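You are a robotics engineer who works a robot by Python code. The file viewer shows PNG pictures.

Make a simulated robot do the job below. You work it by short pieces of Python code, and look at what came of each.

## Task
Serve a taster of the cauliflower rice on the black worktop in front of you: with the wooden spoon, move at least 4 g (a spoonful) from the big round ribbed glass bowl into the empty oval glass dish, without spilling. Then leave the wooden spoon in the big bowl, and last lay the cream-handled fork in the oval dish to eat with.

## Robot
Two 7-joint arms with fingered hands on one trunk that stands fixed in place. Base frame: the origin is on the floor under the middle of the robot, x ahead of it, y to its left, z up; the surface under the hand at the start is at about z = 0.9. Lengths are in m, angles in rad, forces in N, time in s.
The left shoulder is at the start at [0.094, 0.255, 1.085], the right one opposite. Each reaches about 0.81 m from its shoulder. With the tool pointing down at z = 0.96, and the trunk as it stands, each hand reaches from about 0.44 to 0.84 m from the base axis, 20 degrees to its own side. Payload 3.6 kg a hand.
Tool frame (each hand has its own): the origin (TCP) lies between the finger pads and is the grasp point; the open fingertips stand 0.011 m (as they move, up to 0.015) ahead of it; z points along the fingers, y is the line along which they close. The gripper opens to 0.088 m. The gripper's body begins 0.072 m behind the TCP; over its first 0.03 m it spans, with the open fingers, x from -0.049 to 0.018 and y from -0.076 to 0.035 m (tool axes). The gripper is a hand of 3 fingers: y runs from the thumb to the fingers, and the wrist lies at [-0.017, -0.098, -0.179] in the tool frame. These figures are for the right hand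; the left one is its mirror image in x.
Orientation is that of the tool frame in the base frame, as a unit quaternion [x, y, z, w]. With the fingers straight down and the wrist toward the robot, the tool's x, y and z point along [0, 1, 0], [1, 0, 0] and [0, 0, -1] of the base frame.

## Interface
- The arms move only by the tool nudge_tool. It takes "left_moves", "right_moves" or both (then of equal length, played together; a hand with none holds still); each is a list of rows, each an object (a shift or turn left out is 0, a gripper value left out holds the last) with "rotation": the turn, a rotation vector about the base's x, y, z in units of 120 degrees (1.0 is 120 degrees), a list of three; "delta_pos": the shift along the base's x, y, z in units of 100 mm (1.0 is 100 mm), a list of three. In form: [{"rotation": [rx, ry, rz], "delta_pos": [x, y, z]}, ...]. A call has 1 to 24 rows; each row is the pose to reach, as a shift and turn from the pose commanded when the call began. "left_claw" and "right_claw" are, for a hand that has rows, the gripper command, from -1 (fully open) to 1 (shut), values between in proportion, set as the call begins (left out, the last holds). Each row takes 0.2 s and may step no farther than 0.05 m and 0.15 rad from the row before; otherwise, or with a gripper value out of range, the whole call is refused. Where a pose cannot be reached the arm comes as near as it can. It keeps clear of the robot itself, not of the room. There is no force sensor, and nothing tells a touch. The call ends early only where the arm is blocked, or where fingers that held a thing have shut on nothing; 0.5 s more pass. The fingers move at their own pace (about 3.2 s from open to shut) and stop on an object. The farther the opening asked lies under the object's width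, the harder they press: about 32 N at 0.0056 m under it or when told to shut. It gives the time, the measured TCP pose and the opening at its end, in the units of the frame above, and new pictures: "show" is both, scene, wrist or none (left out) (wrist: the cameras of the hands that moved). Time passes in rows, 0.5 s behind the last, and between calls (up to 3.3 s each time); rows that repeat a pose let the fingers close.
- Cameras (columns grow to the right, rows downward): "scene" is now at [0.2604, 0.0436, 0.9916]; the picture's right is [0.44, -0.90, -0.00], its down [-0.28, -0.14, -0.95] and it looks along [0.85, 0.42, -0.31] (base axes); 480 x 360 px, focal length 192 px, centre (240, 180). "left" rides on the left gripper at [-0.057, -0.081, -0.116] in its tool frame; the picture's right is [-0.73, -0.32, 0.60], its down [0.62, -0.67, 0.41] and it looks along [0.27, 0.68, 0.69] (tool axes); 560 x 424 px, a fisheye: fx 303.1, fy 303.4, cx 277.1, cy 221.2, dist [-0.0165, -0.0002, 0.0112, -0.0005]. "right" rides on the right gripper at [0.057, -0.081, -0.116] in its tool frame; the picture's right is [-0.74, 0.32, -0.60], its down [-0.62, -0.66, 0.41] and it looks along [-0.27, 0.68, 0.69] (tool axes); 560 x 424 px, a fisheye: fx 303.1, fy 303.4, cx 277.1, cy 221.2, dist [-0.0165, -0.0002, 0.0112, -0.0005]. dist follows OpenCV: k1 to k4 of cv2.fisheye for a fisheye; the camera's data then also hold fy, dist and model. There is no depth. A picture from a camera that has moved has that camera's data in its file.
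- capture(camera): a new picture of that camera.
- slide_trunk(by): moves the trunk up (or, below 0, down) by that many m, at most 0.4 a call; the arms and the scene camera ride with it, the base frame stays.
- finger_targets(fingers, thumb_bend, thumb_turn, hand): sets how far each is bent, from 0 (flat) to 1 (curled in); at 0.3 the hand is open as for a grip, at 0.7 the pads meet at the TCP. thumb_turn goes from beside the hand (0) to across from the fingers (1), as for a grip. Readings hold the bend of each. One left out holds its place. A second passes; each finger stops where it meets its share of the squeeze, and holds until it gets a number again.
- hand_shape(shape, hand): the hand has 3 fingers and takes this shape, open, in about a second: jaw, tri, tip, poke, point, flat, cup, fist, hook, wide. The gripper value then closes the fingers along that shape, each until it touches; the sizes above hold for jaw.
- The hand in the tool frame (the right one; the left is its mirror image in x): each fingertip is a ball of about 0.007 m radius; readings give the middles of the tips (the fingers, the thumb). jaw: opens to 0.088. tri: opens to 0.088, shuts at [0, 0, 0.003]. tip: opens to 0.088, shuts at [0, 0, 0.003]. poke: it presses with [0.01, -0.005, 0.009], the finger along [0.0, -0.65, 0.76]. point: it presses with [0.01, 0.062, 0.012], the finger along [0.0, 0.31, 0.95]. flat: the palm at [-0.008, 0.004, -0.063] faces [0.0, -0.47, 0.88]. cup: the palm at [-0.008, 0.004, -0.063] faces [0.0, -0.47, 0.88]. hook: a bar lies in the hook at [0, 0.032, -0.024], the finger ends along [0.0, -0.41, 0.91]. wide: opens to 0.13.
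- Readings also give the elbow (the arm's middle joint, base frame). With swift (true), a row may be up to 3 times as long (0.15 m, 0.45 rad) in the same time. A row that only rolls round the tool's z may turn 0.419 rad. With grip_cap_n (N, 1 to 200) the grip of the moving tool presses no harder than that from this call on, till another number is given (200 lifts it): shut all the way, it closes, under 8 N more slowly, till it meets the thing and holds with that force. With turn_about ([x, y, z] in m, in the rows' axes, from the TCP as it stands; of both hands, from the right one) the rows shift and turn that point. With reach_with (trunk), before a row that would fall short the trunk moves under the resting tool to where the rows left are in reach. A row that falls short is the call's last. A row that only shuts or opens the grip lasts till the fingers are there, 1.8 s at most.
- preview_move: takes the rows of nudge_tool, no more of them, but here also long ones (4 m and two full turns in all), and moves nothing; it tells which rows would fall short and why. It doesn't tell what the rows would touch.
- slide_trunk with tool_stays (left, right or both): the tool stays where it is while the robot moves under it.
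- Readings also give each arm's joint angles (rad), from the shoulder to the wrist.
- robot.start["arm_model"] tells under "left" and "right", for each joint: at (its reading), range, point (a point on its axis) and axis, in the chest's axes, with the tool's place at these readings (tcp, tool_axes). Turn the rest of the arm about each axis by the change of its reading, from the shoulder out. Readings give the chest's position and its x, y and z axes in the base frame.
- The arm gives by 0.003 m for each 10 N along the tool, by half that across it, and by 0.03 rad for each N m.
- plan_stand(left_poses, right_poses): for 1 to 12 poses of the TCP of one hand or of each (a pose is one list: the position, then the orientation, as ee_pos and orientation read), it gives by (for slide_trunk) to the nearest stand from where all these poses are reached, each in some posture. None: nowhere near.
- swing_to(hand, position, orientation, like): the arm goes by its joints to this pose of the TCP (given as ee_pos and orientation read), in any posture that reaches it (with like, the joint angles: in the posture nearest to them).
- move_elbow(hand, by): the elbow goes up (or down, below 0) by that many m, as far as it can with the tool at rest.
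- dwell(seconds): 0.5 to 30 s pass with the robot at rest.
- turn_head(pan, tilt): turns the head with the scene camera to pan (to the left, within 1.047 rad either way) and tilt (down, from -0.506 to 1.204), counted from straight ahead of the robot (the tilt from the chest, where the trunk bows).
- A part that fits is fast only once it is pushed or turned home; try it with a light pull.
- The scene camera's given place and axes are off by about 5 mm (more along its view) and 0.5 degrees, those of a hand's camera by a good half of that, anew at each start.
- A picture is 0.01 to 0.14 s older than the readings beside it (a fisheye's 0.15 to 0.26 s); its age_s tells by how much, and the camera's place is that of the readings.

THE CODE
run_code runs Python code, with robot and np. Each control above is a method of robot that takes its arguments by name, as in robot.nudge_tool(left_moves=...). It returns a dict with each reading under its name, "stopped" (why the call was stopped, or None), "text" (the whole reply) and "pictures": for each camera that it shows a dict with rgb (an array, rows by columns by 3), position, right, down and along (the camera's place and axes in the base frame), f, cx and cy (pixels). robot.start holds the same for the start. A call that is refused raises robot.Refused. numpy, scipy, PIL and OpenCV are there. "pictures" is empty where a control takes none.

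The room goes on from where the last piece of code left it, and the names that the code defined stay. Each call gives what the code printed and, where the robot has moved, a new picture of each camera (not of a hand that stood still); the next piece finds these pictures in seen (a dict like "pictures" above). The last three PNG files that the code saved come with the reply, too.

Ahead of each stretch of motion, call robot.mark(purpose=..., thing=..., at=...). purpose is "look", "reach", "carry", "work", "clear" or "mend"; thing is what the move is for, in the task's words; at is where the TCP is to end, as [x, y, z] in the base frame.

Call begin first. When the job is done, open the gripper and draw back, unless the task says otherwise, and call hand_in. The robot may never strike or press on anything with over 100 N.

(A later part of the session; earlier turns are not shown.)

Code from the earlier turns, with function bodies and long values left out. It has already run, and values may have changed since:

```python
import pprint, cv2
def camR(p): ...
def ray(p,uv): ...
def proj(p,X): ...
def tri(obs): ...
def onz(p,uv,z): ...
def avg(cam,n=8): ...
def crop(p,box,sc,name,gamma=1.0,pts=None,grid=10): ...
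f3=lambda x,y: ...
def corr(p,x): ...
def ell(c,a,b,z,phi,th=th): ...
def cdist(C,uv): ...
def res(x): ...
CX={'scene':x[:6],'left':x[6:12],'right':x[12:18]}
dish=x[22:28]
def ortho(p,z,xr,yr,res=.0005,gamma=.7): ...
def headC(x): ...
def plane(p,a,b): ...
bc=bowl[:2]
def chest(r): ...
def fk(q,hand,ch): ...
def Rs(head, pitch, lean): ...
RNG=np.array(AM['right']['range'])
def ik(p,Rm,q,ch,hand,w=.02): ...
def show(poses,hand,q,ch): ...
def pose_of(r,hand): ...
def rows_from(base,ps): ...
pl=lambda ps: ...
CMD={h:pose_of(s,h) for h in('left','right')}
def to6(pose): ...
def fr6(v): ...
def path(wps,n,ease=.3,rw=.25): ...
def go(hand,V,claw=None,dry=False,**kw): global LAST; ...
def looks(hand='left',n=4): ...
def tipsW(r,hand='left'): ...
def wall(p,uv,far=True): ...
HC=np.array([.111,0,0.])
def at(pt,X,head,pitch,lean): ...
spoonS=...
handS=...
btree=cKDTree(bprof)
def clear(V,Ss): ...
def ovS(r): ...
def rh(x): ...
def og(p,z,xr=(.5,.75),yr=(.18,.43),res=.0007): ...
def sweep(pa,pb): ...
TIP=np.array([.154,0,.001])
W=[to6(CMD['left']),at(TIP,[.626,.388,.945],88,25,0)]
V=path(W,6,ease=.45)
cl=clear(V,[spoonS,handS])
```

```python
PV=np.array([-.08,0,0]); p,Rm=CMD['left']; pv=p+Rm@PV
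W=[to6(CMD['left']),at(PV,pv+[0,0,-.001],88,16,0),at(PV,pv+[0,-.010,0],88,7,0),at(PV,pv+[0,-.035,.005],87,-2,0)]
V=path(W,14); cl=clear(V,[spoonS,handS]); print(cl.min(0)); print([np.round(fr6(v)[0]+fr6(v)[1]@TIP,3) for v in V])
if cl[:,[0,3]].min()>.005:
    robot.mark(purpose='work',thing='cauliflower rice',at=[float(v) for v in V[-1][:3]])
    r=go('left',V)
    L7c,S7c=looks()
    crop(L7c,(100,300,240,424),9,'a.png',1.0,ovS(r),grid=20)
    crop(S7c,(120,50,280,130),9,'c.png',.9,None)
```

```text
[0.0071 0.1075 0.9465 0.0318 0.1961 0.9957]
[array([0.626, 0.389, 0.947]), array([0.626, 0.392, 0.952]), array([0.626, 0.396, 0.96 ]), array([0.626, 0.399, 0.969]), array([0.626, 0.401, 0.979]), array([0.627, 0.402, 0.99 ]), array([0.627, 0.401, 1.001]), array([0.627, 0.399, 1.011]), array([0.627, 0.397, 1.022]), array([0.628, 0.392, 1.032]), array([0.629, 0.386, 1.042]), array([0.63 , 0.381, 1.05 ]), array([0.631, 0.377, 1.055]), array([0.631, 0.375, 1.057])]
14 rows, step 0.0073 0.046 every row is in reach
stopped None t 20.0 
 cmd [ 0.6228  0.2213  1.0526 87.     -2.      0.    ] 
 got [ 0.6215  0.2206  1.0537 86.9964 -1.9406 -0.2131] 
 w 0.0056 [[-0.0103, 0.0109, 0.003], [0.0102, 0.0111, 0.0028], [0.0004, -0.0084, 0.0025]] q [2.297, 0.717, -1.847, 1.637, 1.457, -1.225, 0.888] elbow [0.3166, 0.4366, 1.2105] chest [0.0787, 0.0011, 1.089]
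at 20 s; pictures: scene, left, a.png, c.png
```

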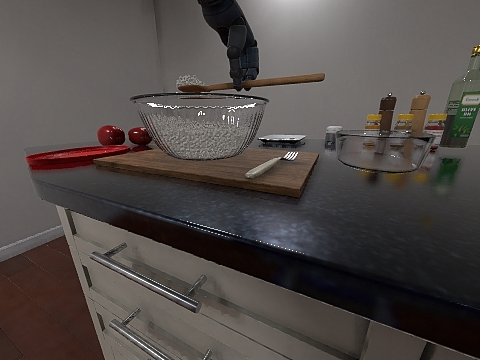

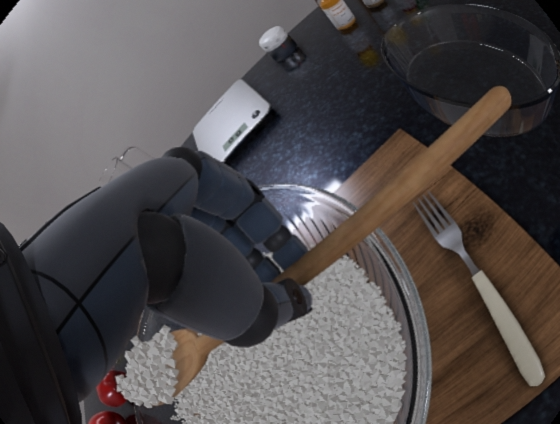

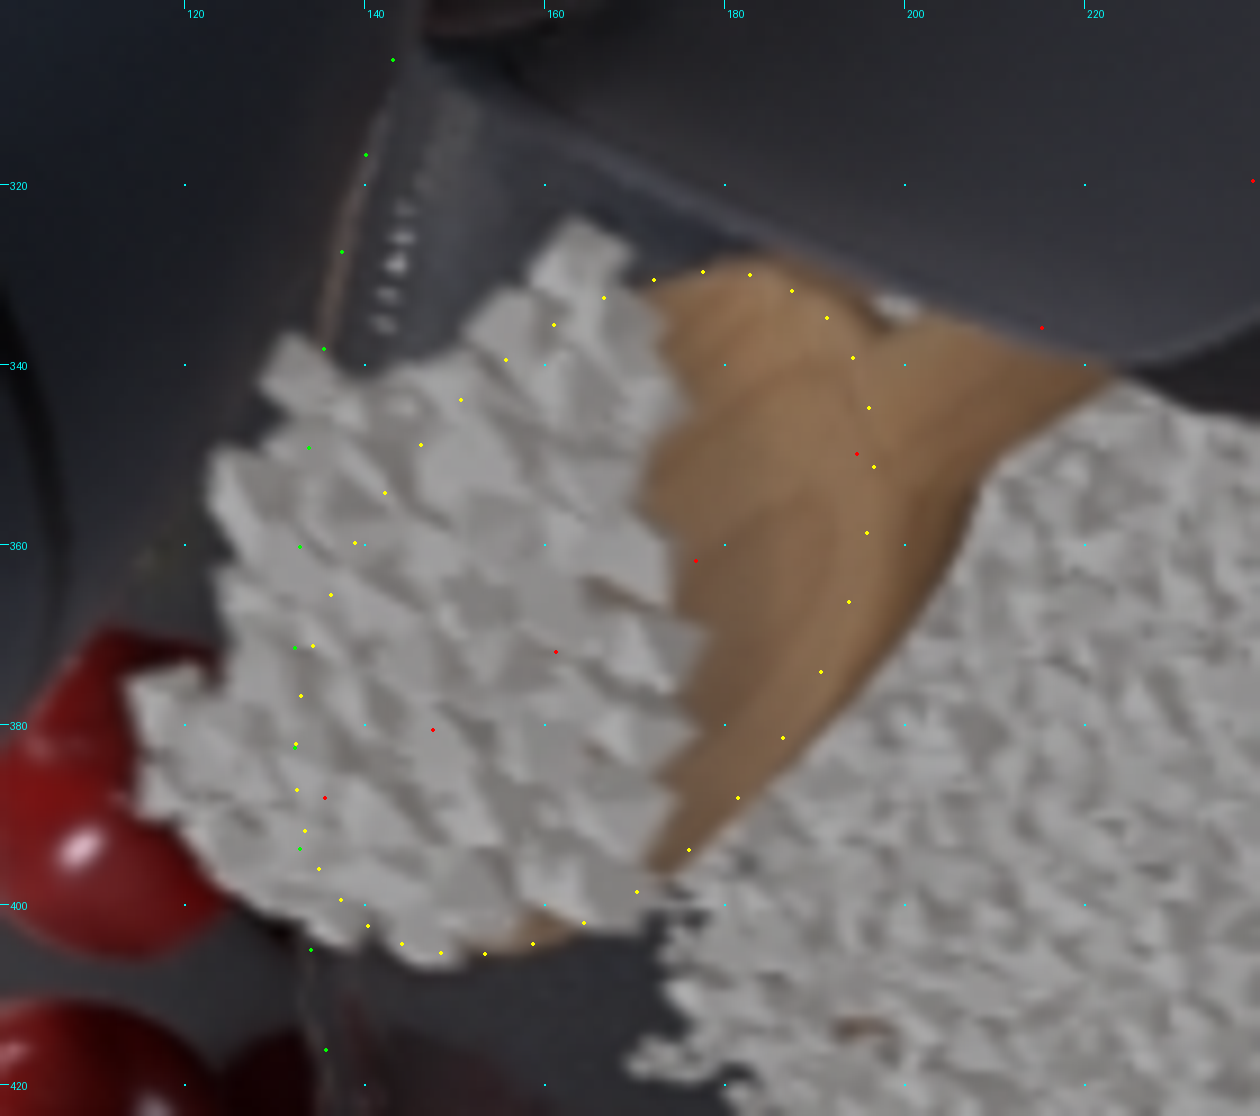

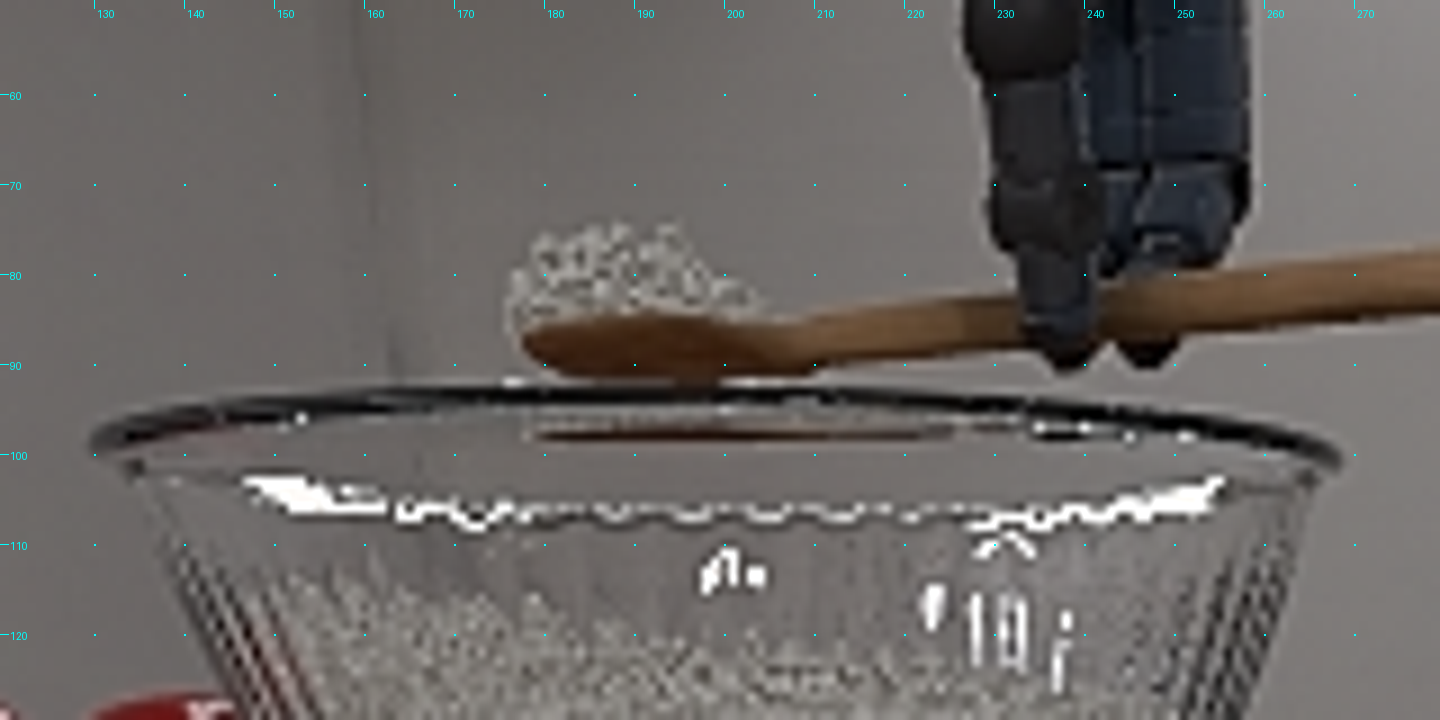

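```python
def track(V,q,ch,hand='left',Wt=np.ones(7),sub=3):
    q=np.array(q,float); out=[]
    for v in V:
        p,Rm=fr6(v)
        for i in range(sub*3):
            t,Rt,pts,ax=fk(q,hand,ch); e=np.r_[p-t,.3*cv2.Rodrigues(Rm@Rt.T)[0].ravel()]
            J=np.r_[np.cross(ax,t-pts).T,.3*ax.T]; Wi=np.diag(1/Wt)
            q=np.clip(q+(.4 if i<sub else 1)*Wi@J.T@np.linalg.solve(J@Wi@J.T+1e-5*np.eye(6),e),RNG[:,0],RNG[:,1])
        out.append((q.copy(),np.linalg.norm(e),pts))
    return out
ch=chest(LAST)
hist=[([0.464,0.219,0.9162,151.4,5.2,12],[2.36,0.394,-2.231,2.264,1.391,-1.71,2.831]),([0.6175,0.1268,1.0913,88,33,0],[2.213,0.747,-1.716,1.648,1.681,-0.894,1.126]),([0.6211,0.2273,1.0233,88,23.5,0],[2.138,0.929,-1.772,1.681,1.616,-0.918,0.899]),([0.6211,0.2489,1.011,88,25,0],[2.1,0.986,-1.761,1.676,1.642,-0.892,0.827]),([0.6228,0.2213,1.0526,87,-2,0],[2.297,0.717,-1.847,1.637,1.457,-1.225,0.888])]
for (a,qa),(b,qb) in zip(hist,hist[1:]):
    o=track(np.linspace(a,b,15),qa,ch)[-1]; print(o[0],np.array(qb),o[2][3],fk(qb,'left',ch)[2][3])
def armclear(pts):
    X=pts[3]+np.linspace(0,1,12)[:,None]*(pts[5]-pts[3])
    return (btree.query(np.c_[np.linalg.norm(X[:,:2]-bc,axis=1),X[:,2]])[0]-.003-.055).min()
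q0=LAST['left_joint angles']; c=to6(CMD['left'])
for h1 in(25,45):
  lev=at(HC,[.72,-.035,.992],h1,0,0); V1=np.linspace(c,lev,15); o1=track(V1,q0,ch); print('level',h1,o1[-1][0],o1[-1][2][3],np.linalg.norm(o1[-1][2][5]-o1[-1][2][1]))
  for hd,pi_,le in[(25,30,55),(45,55,45),(45,65,45),(60,60,30),(60,70,30),(60,70,45),(75,70,15),(90,70,0),(90,70,20),(60,40,60),(90,30,60)]:
    du=at(HC,[.725,-.04,.98],hd,pi_,le); V2=np.linspace(lev,du,12); o=track(V2,o1[-1][0],ch)
    print((hd,pi_,le),'tilt',round(np.degrees(np.arccos(-fr6(du)[1][2,2]))),np.round(o[-1][0],2),'el',np.round(o[-1][2][3],2),'wr',np.round(o[-1][2][5],2),'reach',round(max(np.linalg.norm(k[2][5]-k[2][1]) for k in o),3),'arm',round(min(armclear(k[2]) for k in o),3),np.round(clear(V2,[spoonS,handS]).min(0),3))
```

```text
[ 2.3244  0.7197 -1.9043  1.6328  1.7862 -0.7806  1.092 ] [ 2.213  0.747 -1.716  1.648  1.681 -0.894  1.126] [0.3135 0.4397 1.2124] [0.32   0.4456 1.1903]
[ 2.1414  0.9235 -1.7961  1.6676  1.6246 -0.8961  0.8872] [ 2.138  0.929 -1.772  1.681  1.616 -0.918  0.899] [0.2926 0.4866 1.1579] [0.2915 0.4876 1.1574]
[ 2.0925  0.9802 -1.7718  1.6596  1.649  -0.8722  0.8165] [ 2.1    0.986 -1.761  1.676  1.642 -0.892  0.827] [0.283  0.4981 1.1444] [0.2812 0.4992 1.1457]
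[ 2.2822  0.7139 -1.8469  1.6227  1.4498 -1.2143  0.8812] [ 2.297  0.717 -1.847  1.637  1.457 -1.225  0.888] [0.319  0.4379 1.2052] [0.3168 0.4387 1.2082]
level 25 [ 1.93    0.0101 -1.5649  0.9479  1.8331 -1.0393 -0.219 ] [0.4022 0.2288 1.1378] 0.5605937839764137
(25, 30, 55) tilt 60 [ 1.44  0.32 -1.17  1.36  2.   -0.25 -0.26] el [0.39 0.33 1.  ] wr [0.58 0.11 1.05] reach 0.561 arm -0.028 [0.191 0.022 0.95  0.009 0.028 0.979]
(45, 55, 45) tilt 66 [ 2.07  0.22 -2.08  1.3   2.11  0.23  0.86] el [0.39 0.3  1.17] wr [0.58 0.09 1.09] reach 0.563 arm 0.013 [0.19  0.022 0.941 0.046 0.028 0.979]
(45, 65, 45) tilt 73 [ 1.87  0.3  -1.74  1.24  2.08  0.04  0.77] el [0.4  0.32 1.11] wr [0.6  0.11 1.09] reach 0.568 arm 0.002 [0.189 0.022 0.937 0.034 0.028 0.979]
(60, 60, 30) tilt 64 [ 2.14  0.15 -2.16  1.18  1.77  0.12  1.44] el [0.39 0.28 1.19] wr [0.6  0.09 1.11] reach 0.571 arm 0.035 [0.184 0.022 0.94  0.067 0.028 0.979]
(60, 70, 30) tilt 73 [ 1.87  0.26 -1.69  1.15  1.97 -0.09  0.97] el [0.4  0.31 1.11] wr [0.61 0.11 1.1 ] reach 0.576 arm 0.019 [0.182 0.022 0.935 0.046 0.028 0.979]
(60, 70, 45) tilt 76 [ 2.27  0.06 -2.41  1.35  2.73  0.52  0.91] el [0.38 0.25 1.22] wr [0.57 0.08 1.09] reach 0.566 arm 0.022 [0.184 0.022 0.935 0.047 0.028 0.979]
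(75, 70, 15) tilt 71 [ 1.86  0.22 -1.64  1.07  1.91 -0.22  1.06] el [0.4  0.3  1.11] wr [0.62 0.1  1.12] reach 0.584 arm 0.034 [0.175 0.017 0.936 0.061 0.028 0.979]
(90, 70, 0) tilt 70 [ 1.85  0.18 -1.58  0.97  1.92 -0.34  1.06] el [0.41 0.28 1.11] wr [0.63 0.1  1.13] reach 0.595 arm 0.042 [0.166 0.008 0.936 0.071 0.028 0.979]
(90, 70, 20) tilt 71 [ 1.77  0.21 -1.49  1.26  0.47 -0.57  2.38] el [0.41 0.29 1.09] wr [0.57 0.05 1.11] reach 0.573 arm 0.035 [0.168 0.008 0.936 0.085 0.028 0.979]
(60, 40, 60) tilt 67 [ 1.22 -0.   -0.95  1.43 -0.3  -0.71  1.7 ] el [0.37 0.23 0.94] wr [0.51 0.   1.04] reach 0.561 arm 0.011 [0.189 0.022 0.945 0.08  0.028 0.979]
(90, 30, 60) tilt 64 [ 1.62 -0.31 -1.54  0.85 -0.28 -1.23  2.17] el [0.38 0.13 1.05] wr [ 0.52 -0.12  1.03] reach 0.57 arm 0.046 [0.178 0.022 0.949 0.122 0.028 0.976]
level 45 [ 1.9684 -0.135  -1.6445  0.8131  1.6709 -0.9996  0.1931] [0.3936 0.184  1.1459] 0.5742525839349989
(25, 30, 55) tilt 60 [ 1.4   0.31 -1.12  1.36  1.91 -0.28 -0.21] el [0.38 0.32 0.99] wr [0.58 0.11 1.05] reach 0.574 arm -0.026 [0.186 0.022 0.95  0.009 0.031 0.979]
(45, 55, 45) tilt 66 [ 1.64  0.29 -1.35  1.3   1.03 -0.24  1.33] el [0.4  0.32 1.05] wr [0.58 0.09 1.09] reach 0.574 arm 0.0 [0.186 0.022 0.941 0.047 0.031 0.979]
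(45, 65, 45) tilt 73 [ 1.94  0.28 -1.86  1.24  1.81  0.11  1.13] el [0.4  0.32 1.13] wr [0.6  0.11 1.09] reach 0.574 arm 0.005 [0.186 0.022 0.937 0.035 0.031 0.979]
(60, 60, 30) tilt 64 [ 1.84  0.24 -1.6   1.18  1.35 -0.22  1.38] el [0.4  0.3  1.11] wr [0.6  0.09 1.11] reach 0.574 arm 0.036 [0.183 0.022 0.94  0.067 0.031 0.979]
(60, 70, 30) tilt 73 [ 1.8   0.27 -1.56  1.15  1.71 -0.16  1.12] el [0.4  0.31 1.1 ] wr [0.61 0.11 1.1 ] reach 0.574 arm 0.017 [0.182 0.022 0.935 0.046 0.031 0.979]
(60, 70, 45) tilt 76 [ 1.44  0.2  -1.04  1.35  0.41 -0.52  1.89] el [0.39 0.29 1.  ] wr [0.57 0.08 1.09] reach 0.574 arm -0.002 [0.183 0.022 0.935 0.057 0.031 0.979]
(75, 70, 15) tilt 71 [ 1.8   0.22 -1.52  1.07  1.74 -0.29  1.12] el [0.4 0.3 1.1] wr [0.62 0.1  1.12] reach 0.579 arm 0.03 [0.177 0.02  0.936 0.061 0.031 0.979]
(90, 70, 0) tilt 70 [ 1.8   0.17 -1.48  0.97  1.8  -0.39  1.1 ] el [0.41 0.28 1.1 ] wr [0.63 0.1  1.13] reach 0.59 arm 0.035 [0.169 0.013 0.936 0.071 0.031 0.979]
(90, 70, 20) tilt 71 [ 1.73  0.2  -1.41  1.26  0.48 -0.6   2.3 ] el [0.41 0.29 1.08] wr [0.57 0.05 1.11] reach 0.575 arm 0.029 [0.171 0.014 0.936 0.092 0.031 0.979]
(60, 40, 60) tilt 67 [ 1.33  0.06 -1.1   1.43 -0.3  -0.75  1.89] el [0.38 0.25 0.97] wr [0.51 0.   1.04] reach 0.574 arm 0.02 [0.185 0.022 0.945 0.105 0.031 0.979]
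(90, 30, 60) tilt 64 [ 1.73 -0.31 -1.74  0.85 -0.08 -1.25  2.29] el [0.38 0.13 1.07] wr [ 0.52 -0.12  1.03] reach 0.574 arm 0.073 [0.178 0.022 0.949 0.159 0.031 0.976]
at 20 s; pictures: none, as the robot has not moved
```

```python
W=[to6(CMD['left']),at(HC,[.662,.16,1.053],70,-2,0),at(HC,[.708,.01,1.012],51,-2,0),at(HC,[.722,-.038,.992],45,0,0)]
V=path(W,24,ease=.3); cl=clear(V,[spoonS,handS]); o=track(V,LAST['left_joint angles'],ch); print(cl.min(0),min(armclear(k[2]) for k in o),o[-1][0])
if cl[:,[0,1,3,4]].min()>.008:
    robot.mark(purpose='carry',thing='cauliflower rice',at=[float(v) for v in V[-1][:3]])
    r=go('left',V)
    L8c,S8c=looks(); R8c=corr(avg('right',4),CX['right'])
    ovD=[('lime',ell(dish[:2],dish[2],dish[3],dish[4],0)[::20])]
    crop(L8c,(0,200,400,424),4,'a.png',.7,ovS(r)+ovD,grid=20)
    crop(S8c,(200,60,460,220),6,'c.png',.7,None)
    crop(R8c,(0,30,260,320),4,'b.png',.7,ovD)
```

```text
[0.0149 0.0221 0.983  0.0124 0.0301 0.979 ] 0.1170364851087356 [ 1.9621 -0.1547 -1.6344  0.777   1.6696 -1.0057  0.1747]
24 rows, step 0.0191 0.045 every row is in reach
stopped None t 25.8 
 cmd [ 0.6435 -0.1165  0.992  45.      0.     -0.    ] 
 got [ 0.6427 -0.1187  0.9941 44.9224 -0.1059  0.0438] 
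 w 0.0056 [[-0.0103, 0.0109, 0.003], [0.0102, 0.0111, 0.0028], [-0.0008, -0.0091, 0.002]] q [1.957, -0.143, -1.58, 0.812, 1.607, -1.035, 0.204] elbow [0.3916, 0.1802, 1.1405] chest [0.0796, -0.0011, 1.0883]
at 26 s; pictures: scene, left, a.png, c.png, b.png
```

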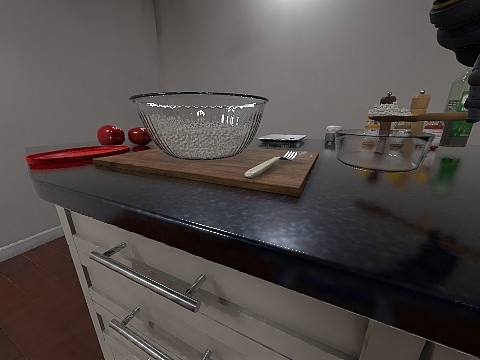

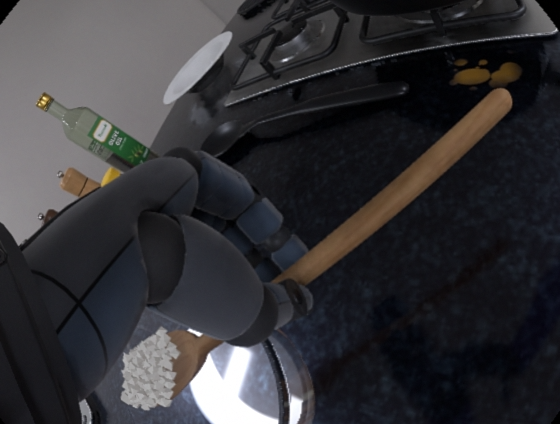

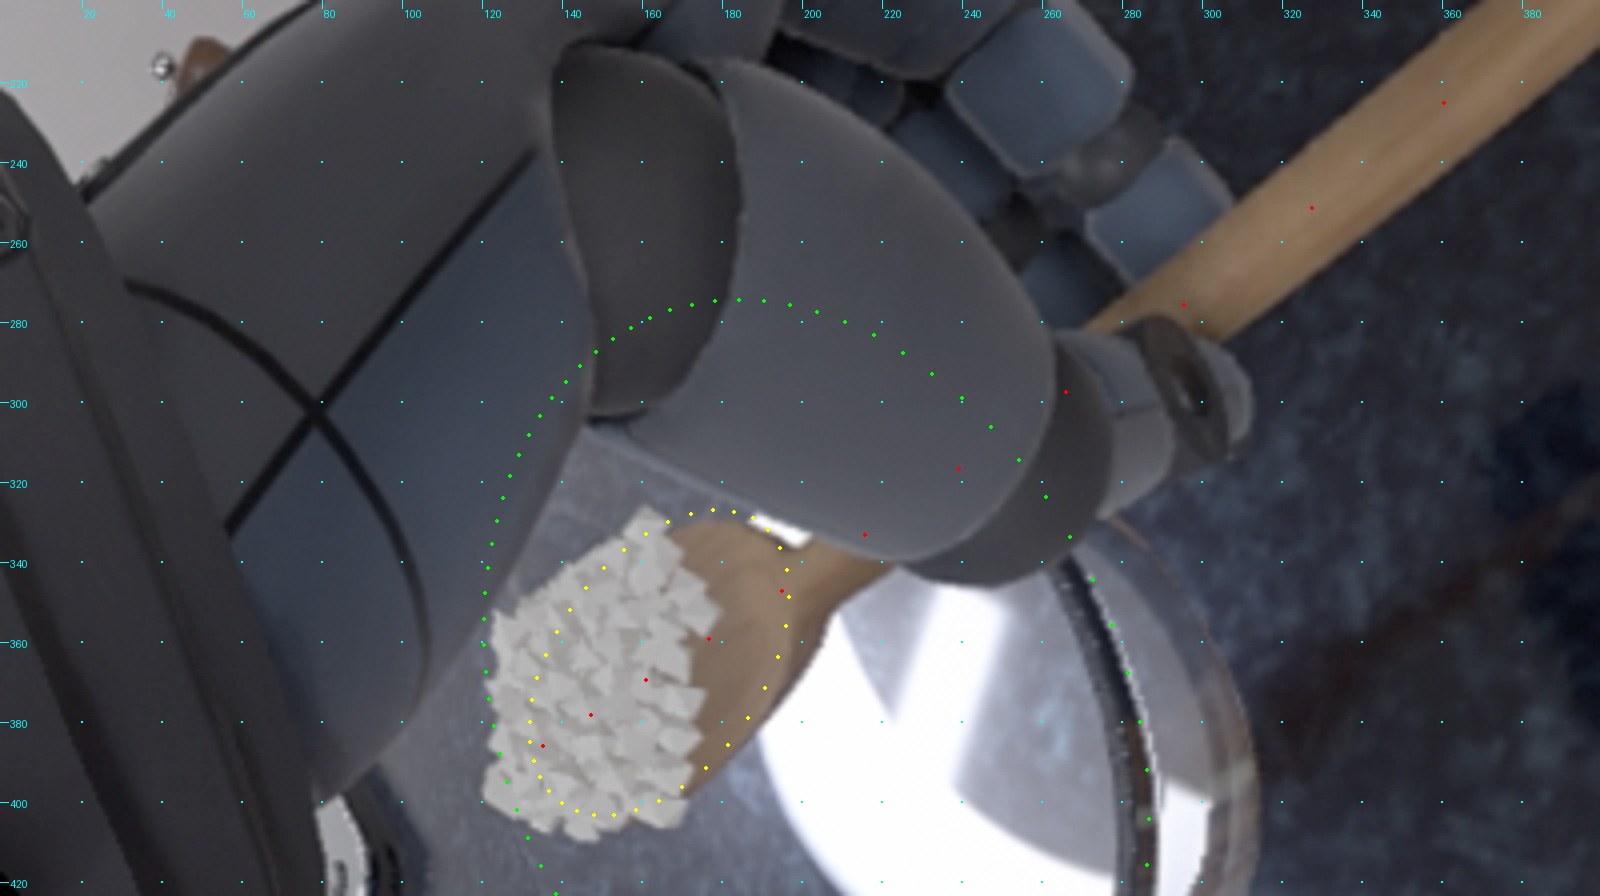

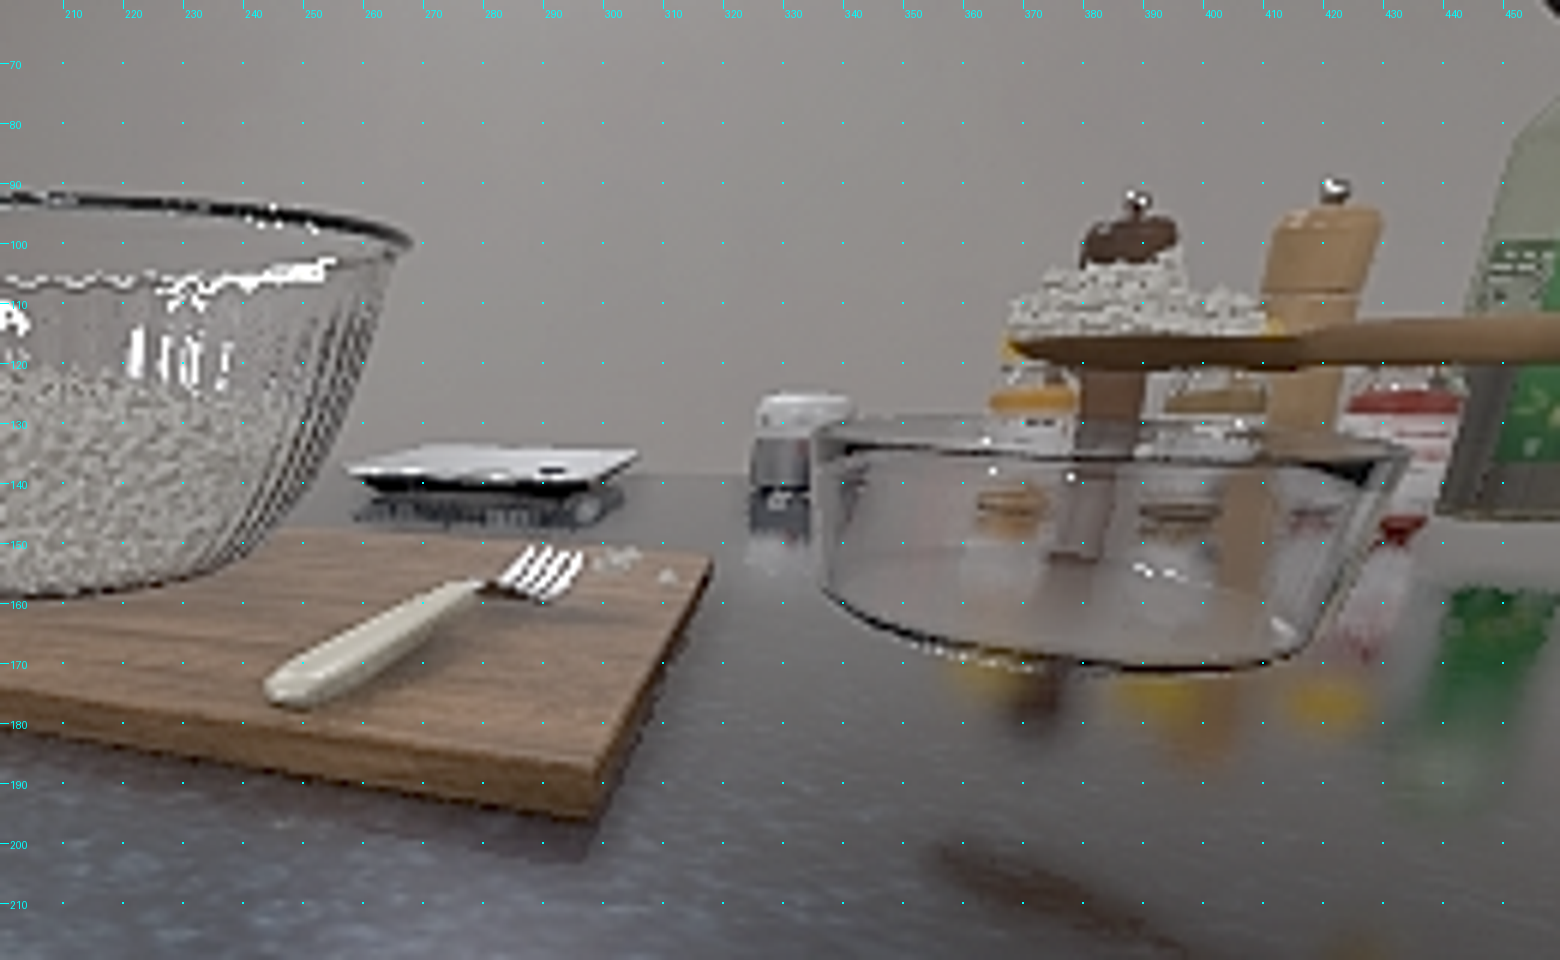

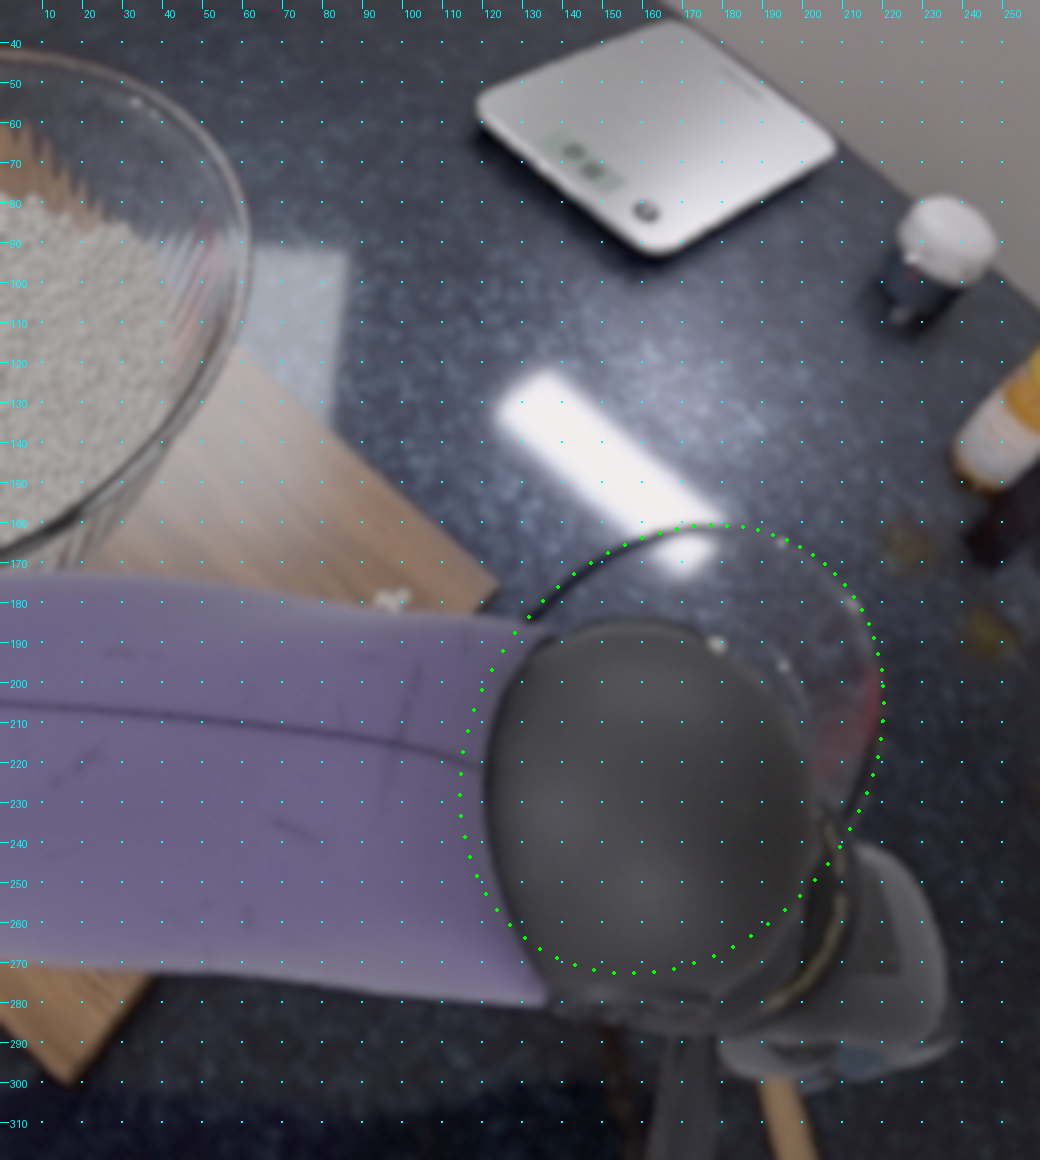

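```python
W=[to6(CMD['left']),at(HC,[.725,-.04,.968],50,22,2),at(HC,[.725,-.045,.968],62,47,6),at(HC,[.721,-.052,.98],73,66,10)]
V=path(W,18,ease=.25); cl=clear(V,[spoonS,handS]); o=track(V,LAST['left_joint angles'],ch); ac=min(armclear(k[2]) for k in o); print(cl.min(0),ac,o[-1][0],max(np.linalg.norm(k[2][5]-k[2][1]) for k in o))
if cl[:,[0,1,3,4]].min()>.007 and ac>.015:
    robot.mark(purpose='work',thing='cauliflower rice into the oval glass dish',at=[float(v) for v in V[-1][:3]])
    r=go('left',V)
    L9c,S9c=looks(); R9c=corr(avg('right',4),CX['right'])
    crop(L9c,(0,200,400,424),4,'a.png',.7,ovS(r)+ovD,grid=20)
    crop(S9c,(200,60,460,220),6,'c.png',.7,None)
    crop(R9c,(0,30,260,320),4,'b.png',.7,ovD)
```

```text
[0.1895 0.0214 0.9342 0.077  0.0323 0.9795] 0.027803333850163862 [ 1.7338  0.1257 -1.3136  0.921   1.8468 -0.5144  0.7887] 0.598571978114951
18 rows, step 0.0096 0.09 every row is in reach
stopped None t 30.5 
 cmd [ 0.7078 -0.0952  1.0814 73.     66.     10.    ] 
 got [ 0.7068 -0.0975  1.0829 72.9733 66.1851 10.17  ] 
 w 0.0057 [[-0.0103, 0.0109, 0.003], [0.0102, 0.0111, 0.0028], [-0.0008, -0.0091, 0.002]] q [1.803, 0.15, -1.452, 0.962, 1.965, -0.442, 0.806] elbow [0.408, 0.2755, 1.101] chest [0.0803, -0.0008, 1.0895]
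at 30 s; pictures: scene, left, a.png, c.png, b.png
```

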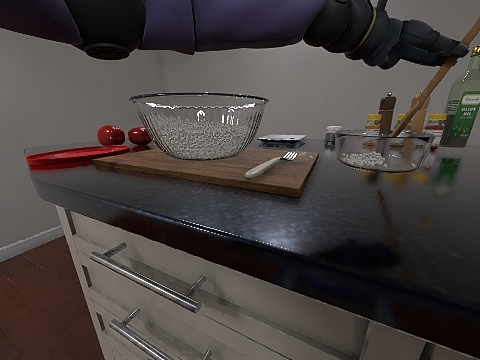

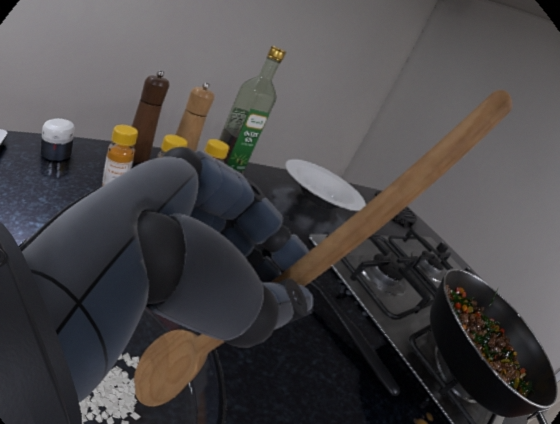

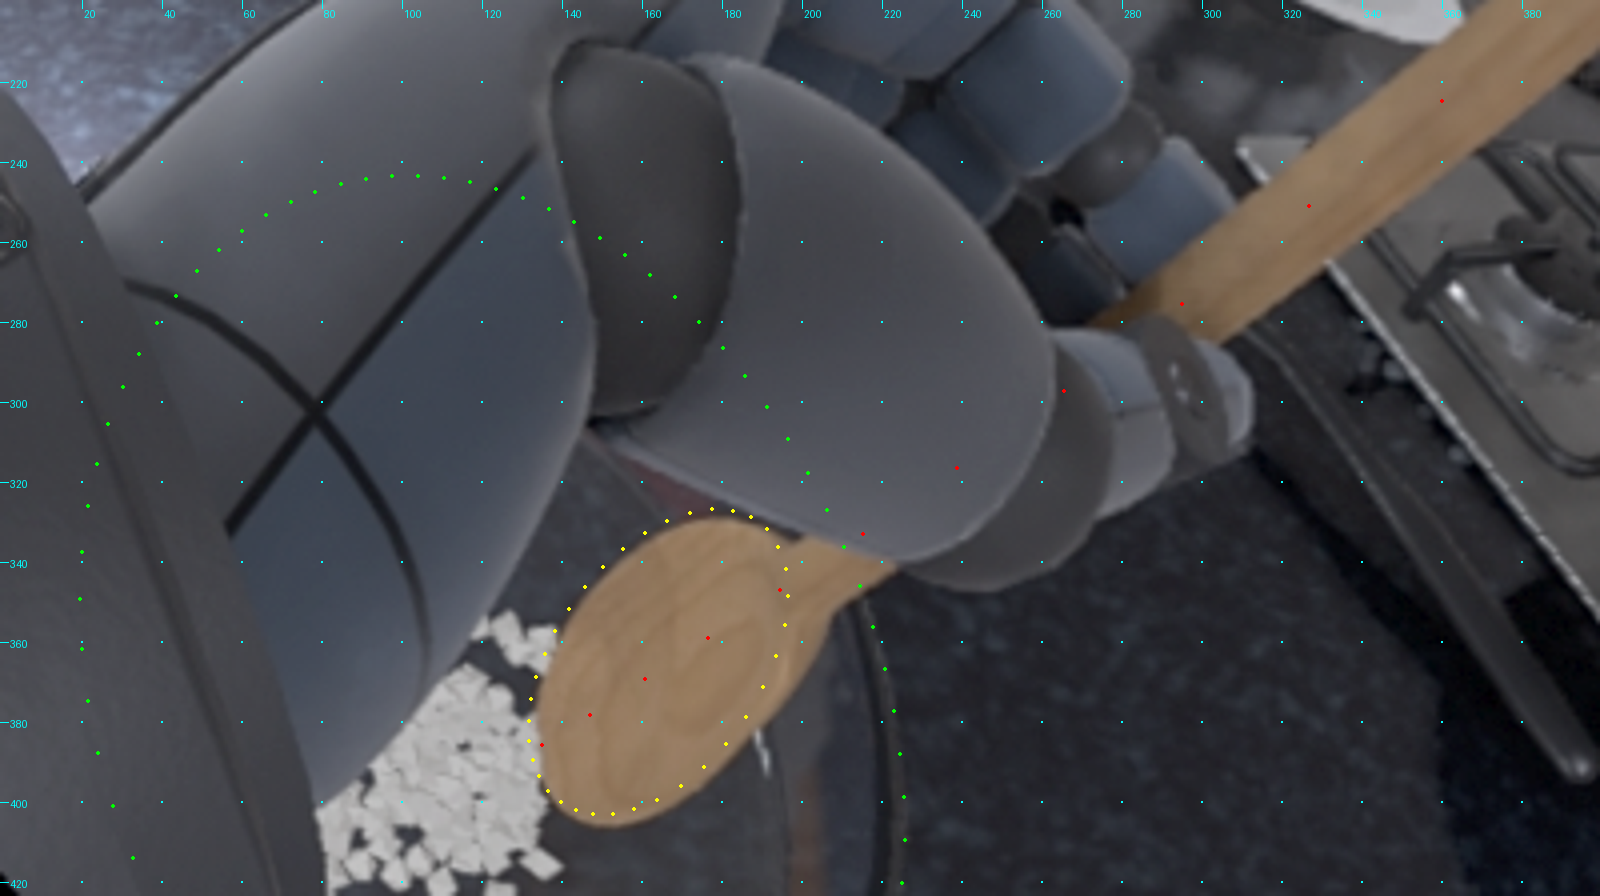

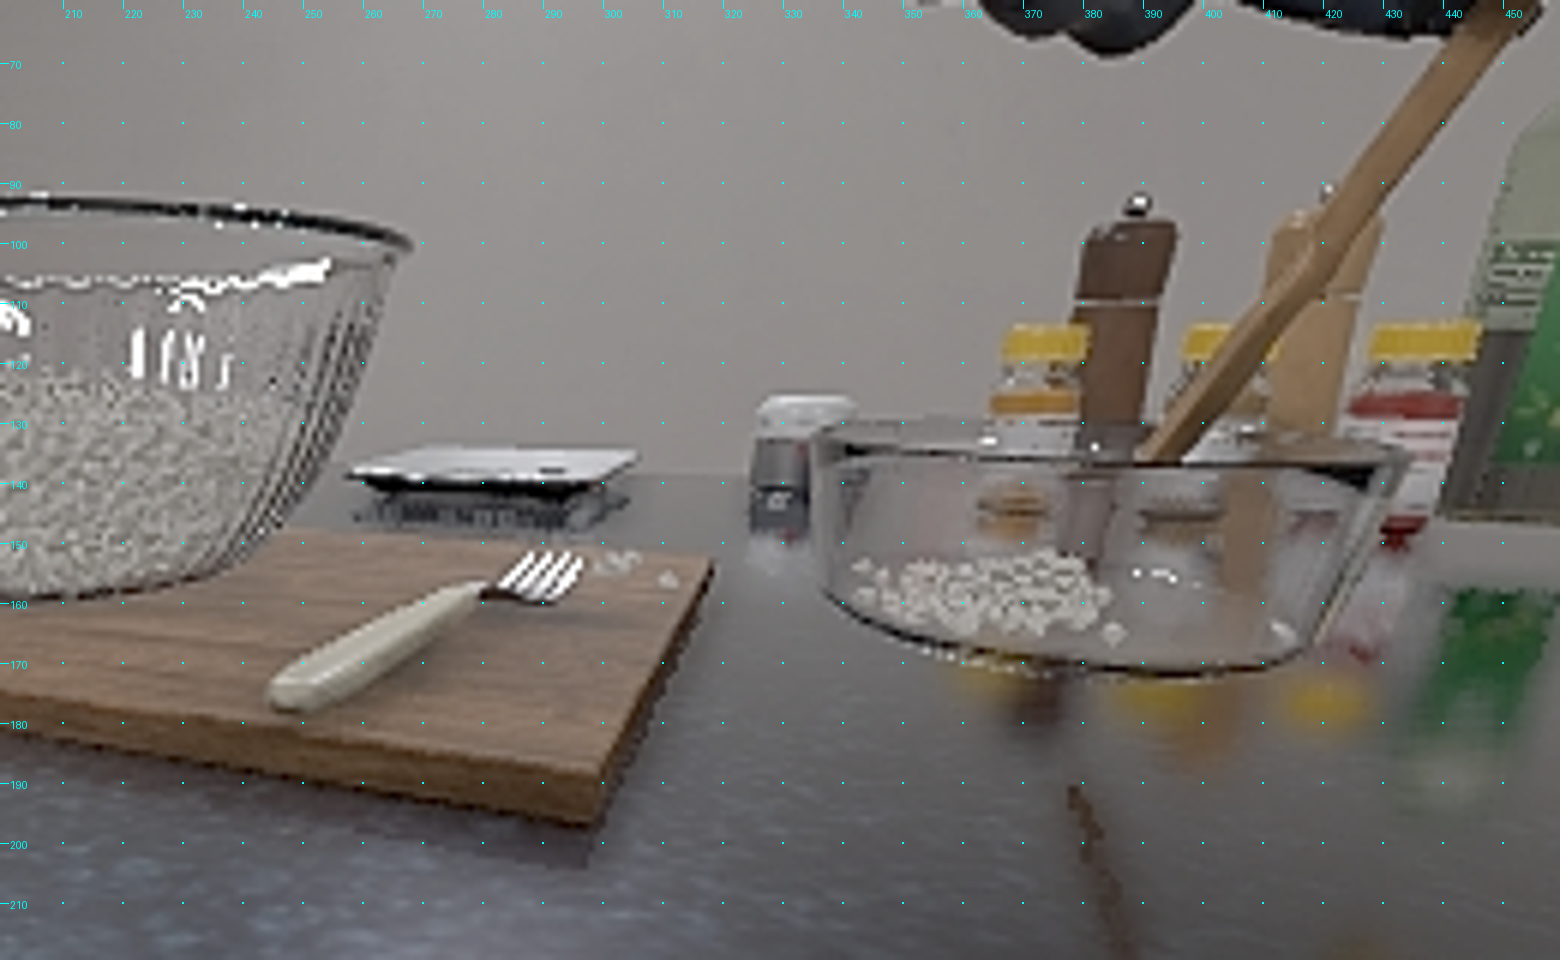

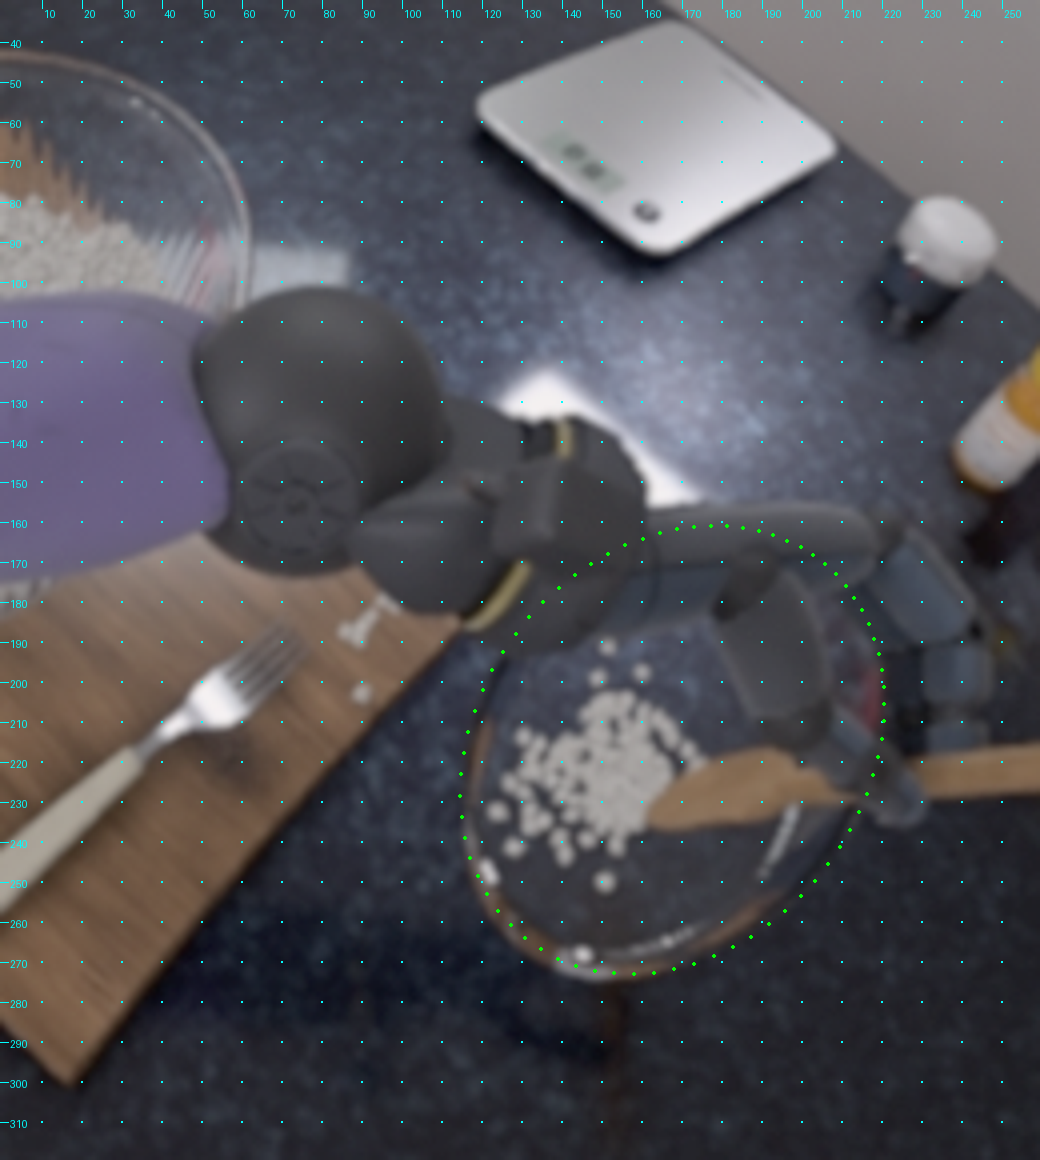

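```python
for uv in[(86,187),(90,188),(92,184),(95,180),(90,203)]: print(onz(R9c,uv,.914))
print(onz(R8c,(100,179),.914), 'pile',onz(R9c,(150,222),.908))
lay=at(TIP,np.r_[bc+.063*np.array([np.cos(np.radians(12)),np.sin(np.radians(12))]),.958],12,21.5,0)
W=[to6(CMD['left']),at(TIP,[.715,-.01,1.0],72,52,8),at(TIP,[.675,.15,1.055],58,32,3),at(TIP,[.655,.28,1.025],22,27,0),at(TIP,[.668,.313,.985],12,25,0),lay]
VB=path(W,32,ease=.2); cl=clear(VB,[spoonS,handS]); o=track(VB,LAST['left_joint angles'],ch)
tp,tR=pose_of(LAST,'left'); mR=tR.T@camR(L9c); mp=(L9c['position']-tp)@tR
def camat(v,base=L9c,mR=mR,mp=mp):
    p,Rm=fr6(v); q=dict(base); q['position']=p+Rm@mp; q['right'],q['down'],q['along']=(Rm@mR).T; return q
for i,v in enumerate(VB): print(i,np.round(v,3),np.round(cl[i,[0,1,3]],3),round(armclear(o[i][2]),3),np.round(proj(camat(v),[[.72,.1,.914],[.73,-.01,.908]])).ravel())
```

```text
[0.7045 0.1107 0.914 ]
[0.7082 0.1043 0.914 ]
[0.7164 0.107  0.914 ]
[0.726  0.1086 0.914 ]
[0.6876 0.0852 0.914 ]
[0.7339 0.1033 0.914 ] pile [ 0.7378 -0.0138  0.908 ]
0 [ 0.707 -0.096  1.083 72.998 65.391  9.922] [0.222 0.048 0.08 ] 0.038 [-20. 413. 102. 398.]
1 [ 0.705 -0.097  1.089 72.968 63.626  9.697] [0.217 0.052 0.09 ] 0.047 [-11. 418. 107. 400.]
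2 [ 0.701 -0.098  1.098 72.857 60.855  9.337] [0.209 0.058 0.106] 0.06 [  4. 424. 116. 403.]
3 [ 0.696 -0.099  1.109 72.614 57.393  8.864] [0.199 0.056 0.126] 0.076 [ 24. 430. 127. 406.]
4 [ 0.69  -0.099  1.119 72.234 53.742  8.307] [0.189 0.056 0.145] 0.092 [ 43. 434. 140. 406.]
5 [ 0.682 -0.098  1.124 71.712 50.415  7.695] [0.18  0.057 0.158] 0.102 [ 60. 435. 151. 403.]
6 [ 0.673 -0.091  1.127 70.779 47.149  7.028] [0.165 0.057 0.167] 0.111 [ 80. 433. 167. 396.]
7 [ 0.663 -0.077  1.13  69.45  43.986  6.336] [0.145 0.061 0.174] 0.117 [103. 428. 185. 387.]
8 [ 0.652 -0.059  1.132 67.794 41.009  5.64 ] [0.122 0.07  0.175] 0.123 [126. 421. 203. 375.]
9 [ 0.642 -0.037  1.134 65.882 38.299  4.961] [0.098 0.085 0.171] 0.127 [149. 411. 221. 360.]
10 [ 0.631 -0.014  1.136 63.781 35.934  4.321] [0.075 0.101 0.164] 0.131 [168. 398. 236. 344.]
11 [ 0.621  0.008  1.137 61.563 33.995  3.741] [0.055 0.117 0.151] 0.134 [185. 385. 247. 328.]
12 [ 0.611  0.029  1.137 59.296 32.563  3.242] [0.04  0.13  0.139] 0.136 [197. 372. 254. 313.]
13 [ 0.602  0.047  1.137 57.004 31.67   2.833] [0.032 0.141 0.13 ] 0.137 [204. 361. 257. 301.]
14 [ 0.593  0.065  1.137 54.381 30.984  2.439] [0.029 0.151 0.122] 0.137 [208. 350. 257. 289.]
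15 [ 0.584  0.082  1.135 51.413 30.407  2.048] [0.029 0.16  0.115] 0.137 [210. 339. 254. 278.]
16 [ 0.574  0.1    1.132 48.168 29.917  1.668] [0.031 0.17  0.108] 0.137 [209. 329. 250. 267.]
17 [ 0.565  0.118  1.129 44.713 29.495  1.307] [0.033 0.178 0.103] 0.135 [207. 319. 243. 257.]
18 [ 0.556  0.135  1.126 41.116 29.119  0.974] [0.036 0.187 0.094] 0.134 [203. 309. 235. 248.]
19 [ 0.548  0.153  1.121 37.445 28.77   0.676] [0.04  0.196 0.084] 0.132 [198. 300. 226. 240.]
20 [ 0.54   0.17   1.116 33.769 28.426  0.423] [0.044 0.204 0.076] 0.131 [193. 292. 217. 233.]
21 [ 0.535  0.188  1.111 30.155 28.068  0.221] [0.049 0.212 0.068] 0.128 [187. 285. 207. 227.]
22 [ 0.531  0.205  1.105 26.671 27.674  0.08 ] [0.054 0.22  0.062] 0.126 [181. 279. 198. 221.]
23 [ 0.528  0.221  1.099 23.385 27.224  0.008] [0.054 0.227 0.056] 0.123 [176. 272. 191. 216.]
24 [ 0.528  0.239  1.091 20.132 26.731  0.   ] [0.053 0.235 0.05 ] 0.119 [172. 266. 184. 212.]
25 [ 0.529  0.258  1.08  16.358 26.279  0.   ] [0.048 0.243 0.044] 0.113 [164. 258. 174. 206.]
26 [ 0.53   0.275  1.066 13.269 25.75   0.   ] [0.039 0.249 0.036] 0.104 [157. 249. 165. 199.]
27 [ 0.532  0.284  1.052 12.007 25.062  0.   ] [0.028 0.252 0.025] 0.096 [153. 241. 160. 193.]
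28 [ 0.536  0.286  1.038 12.    23.959  0.   ] [0.017 0.252 0.02 ] 0.088 [153. 234. 161. 185.]
29 [ 0.542  0.288  1.026 12.    22.682  0.   ] [0.007 0.25  0.021] 0.08 [155. 227. 163. 179.]
30 [ 0.546  0.288  1.018 12.    21.8    0.   ] [0.001 0.249 0.022] 0.074 [156. 223. 164. 175.]
31 [ 0.547  0.288  1.015 12.    21.5    0.   ] [-0.002  0.249  0.023] 0.072 [156. 221. 164. 173.]
at 30 s; pictures: none, as the robot has not moved
```

```python
mid=at(TIP,[.675,.14,1.055],71,30,3)
V=path([to6(CMD['left']),at(TIP,[.715,-.01,1.0],72,52,8),mid],11,ease=.3); cl=clear(V,[spoonS,handS]); print(cl.min(0),proj(camat(mid),[[.72,.1,.914],[.735,-.014,.908]]))
robot.mark(purpose='carry',thing='wooden spoon',at=[float(v) for v in lay[:3]])
r=go('left',V)
L10c,S10c=looks(n=8); R10c=corr(avg('right',6),CX['right'])
crop(L10c,(170,290,360,424),8,'a.png',.8,None,grid=20)
crop(R10c,(0,30,300,400),3,'b.png',.7,None,grid=20)
```

```text
[0.042  0.0496 0.9443 0.0843 0.1055 1.0528] [[209.3713 370.4642]
 [278.3833 313.6918]]
11 rows, step 0.028 0.083 every row is in reach
stopped None t 33.7 
 cmd [ 0.6317  0.0144  1.1329 71.     30.      3.    ] 
 got [ 0.6327  0.0131  1.1344 71.1766 29.8168  2.6756] 
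 w 0.0057 [[-0.0103, 0.0109, 0.003], [0.0102, 0.0111, 0.0028], [-0.0002, -0.0086, 0.0023]] q [2.182, 0.393, -1.6, 1.276, 1.861, -0.962, 0.789] elbow [0.3708, 0.3475, 1.206] chest [0.0801, -0.0008, 1.0869]
at 34 s; pictures: scene, left, a.png, b.png
```

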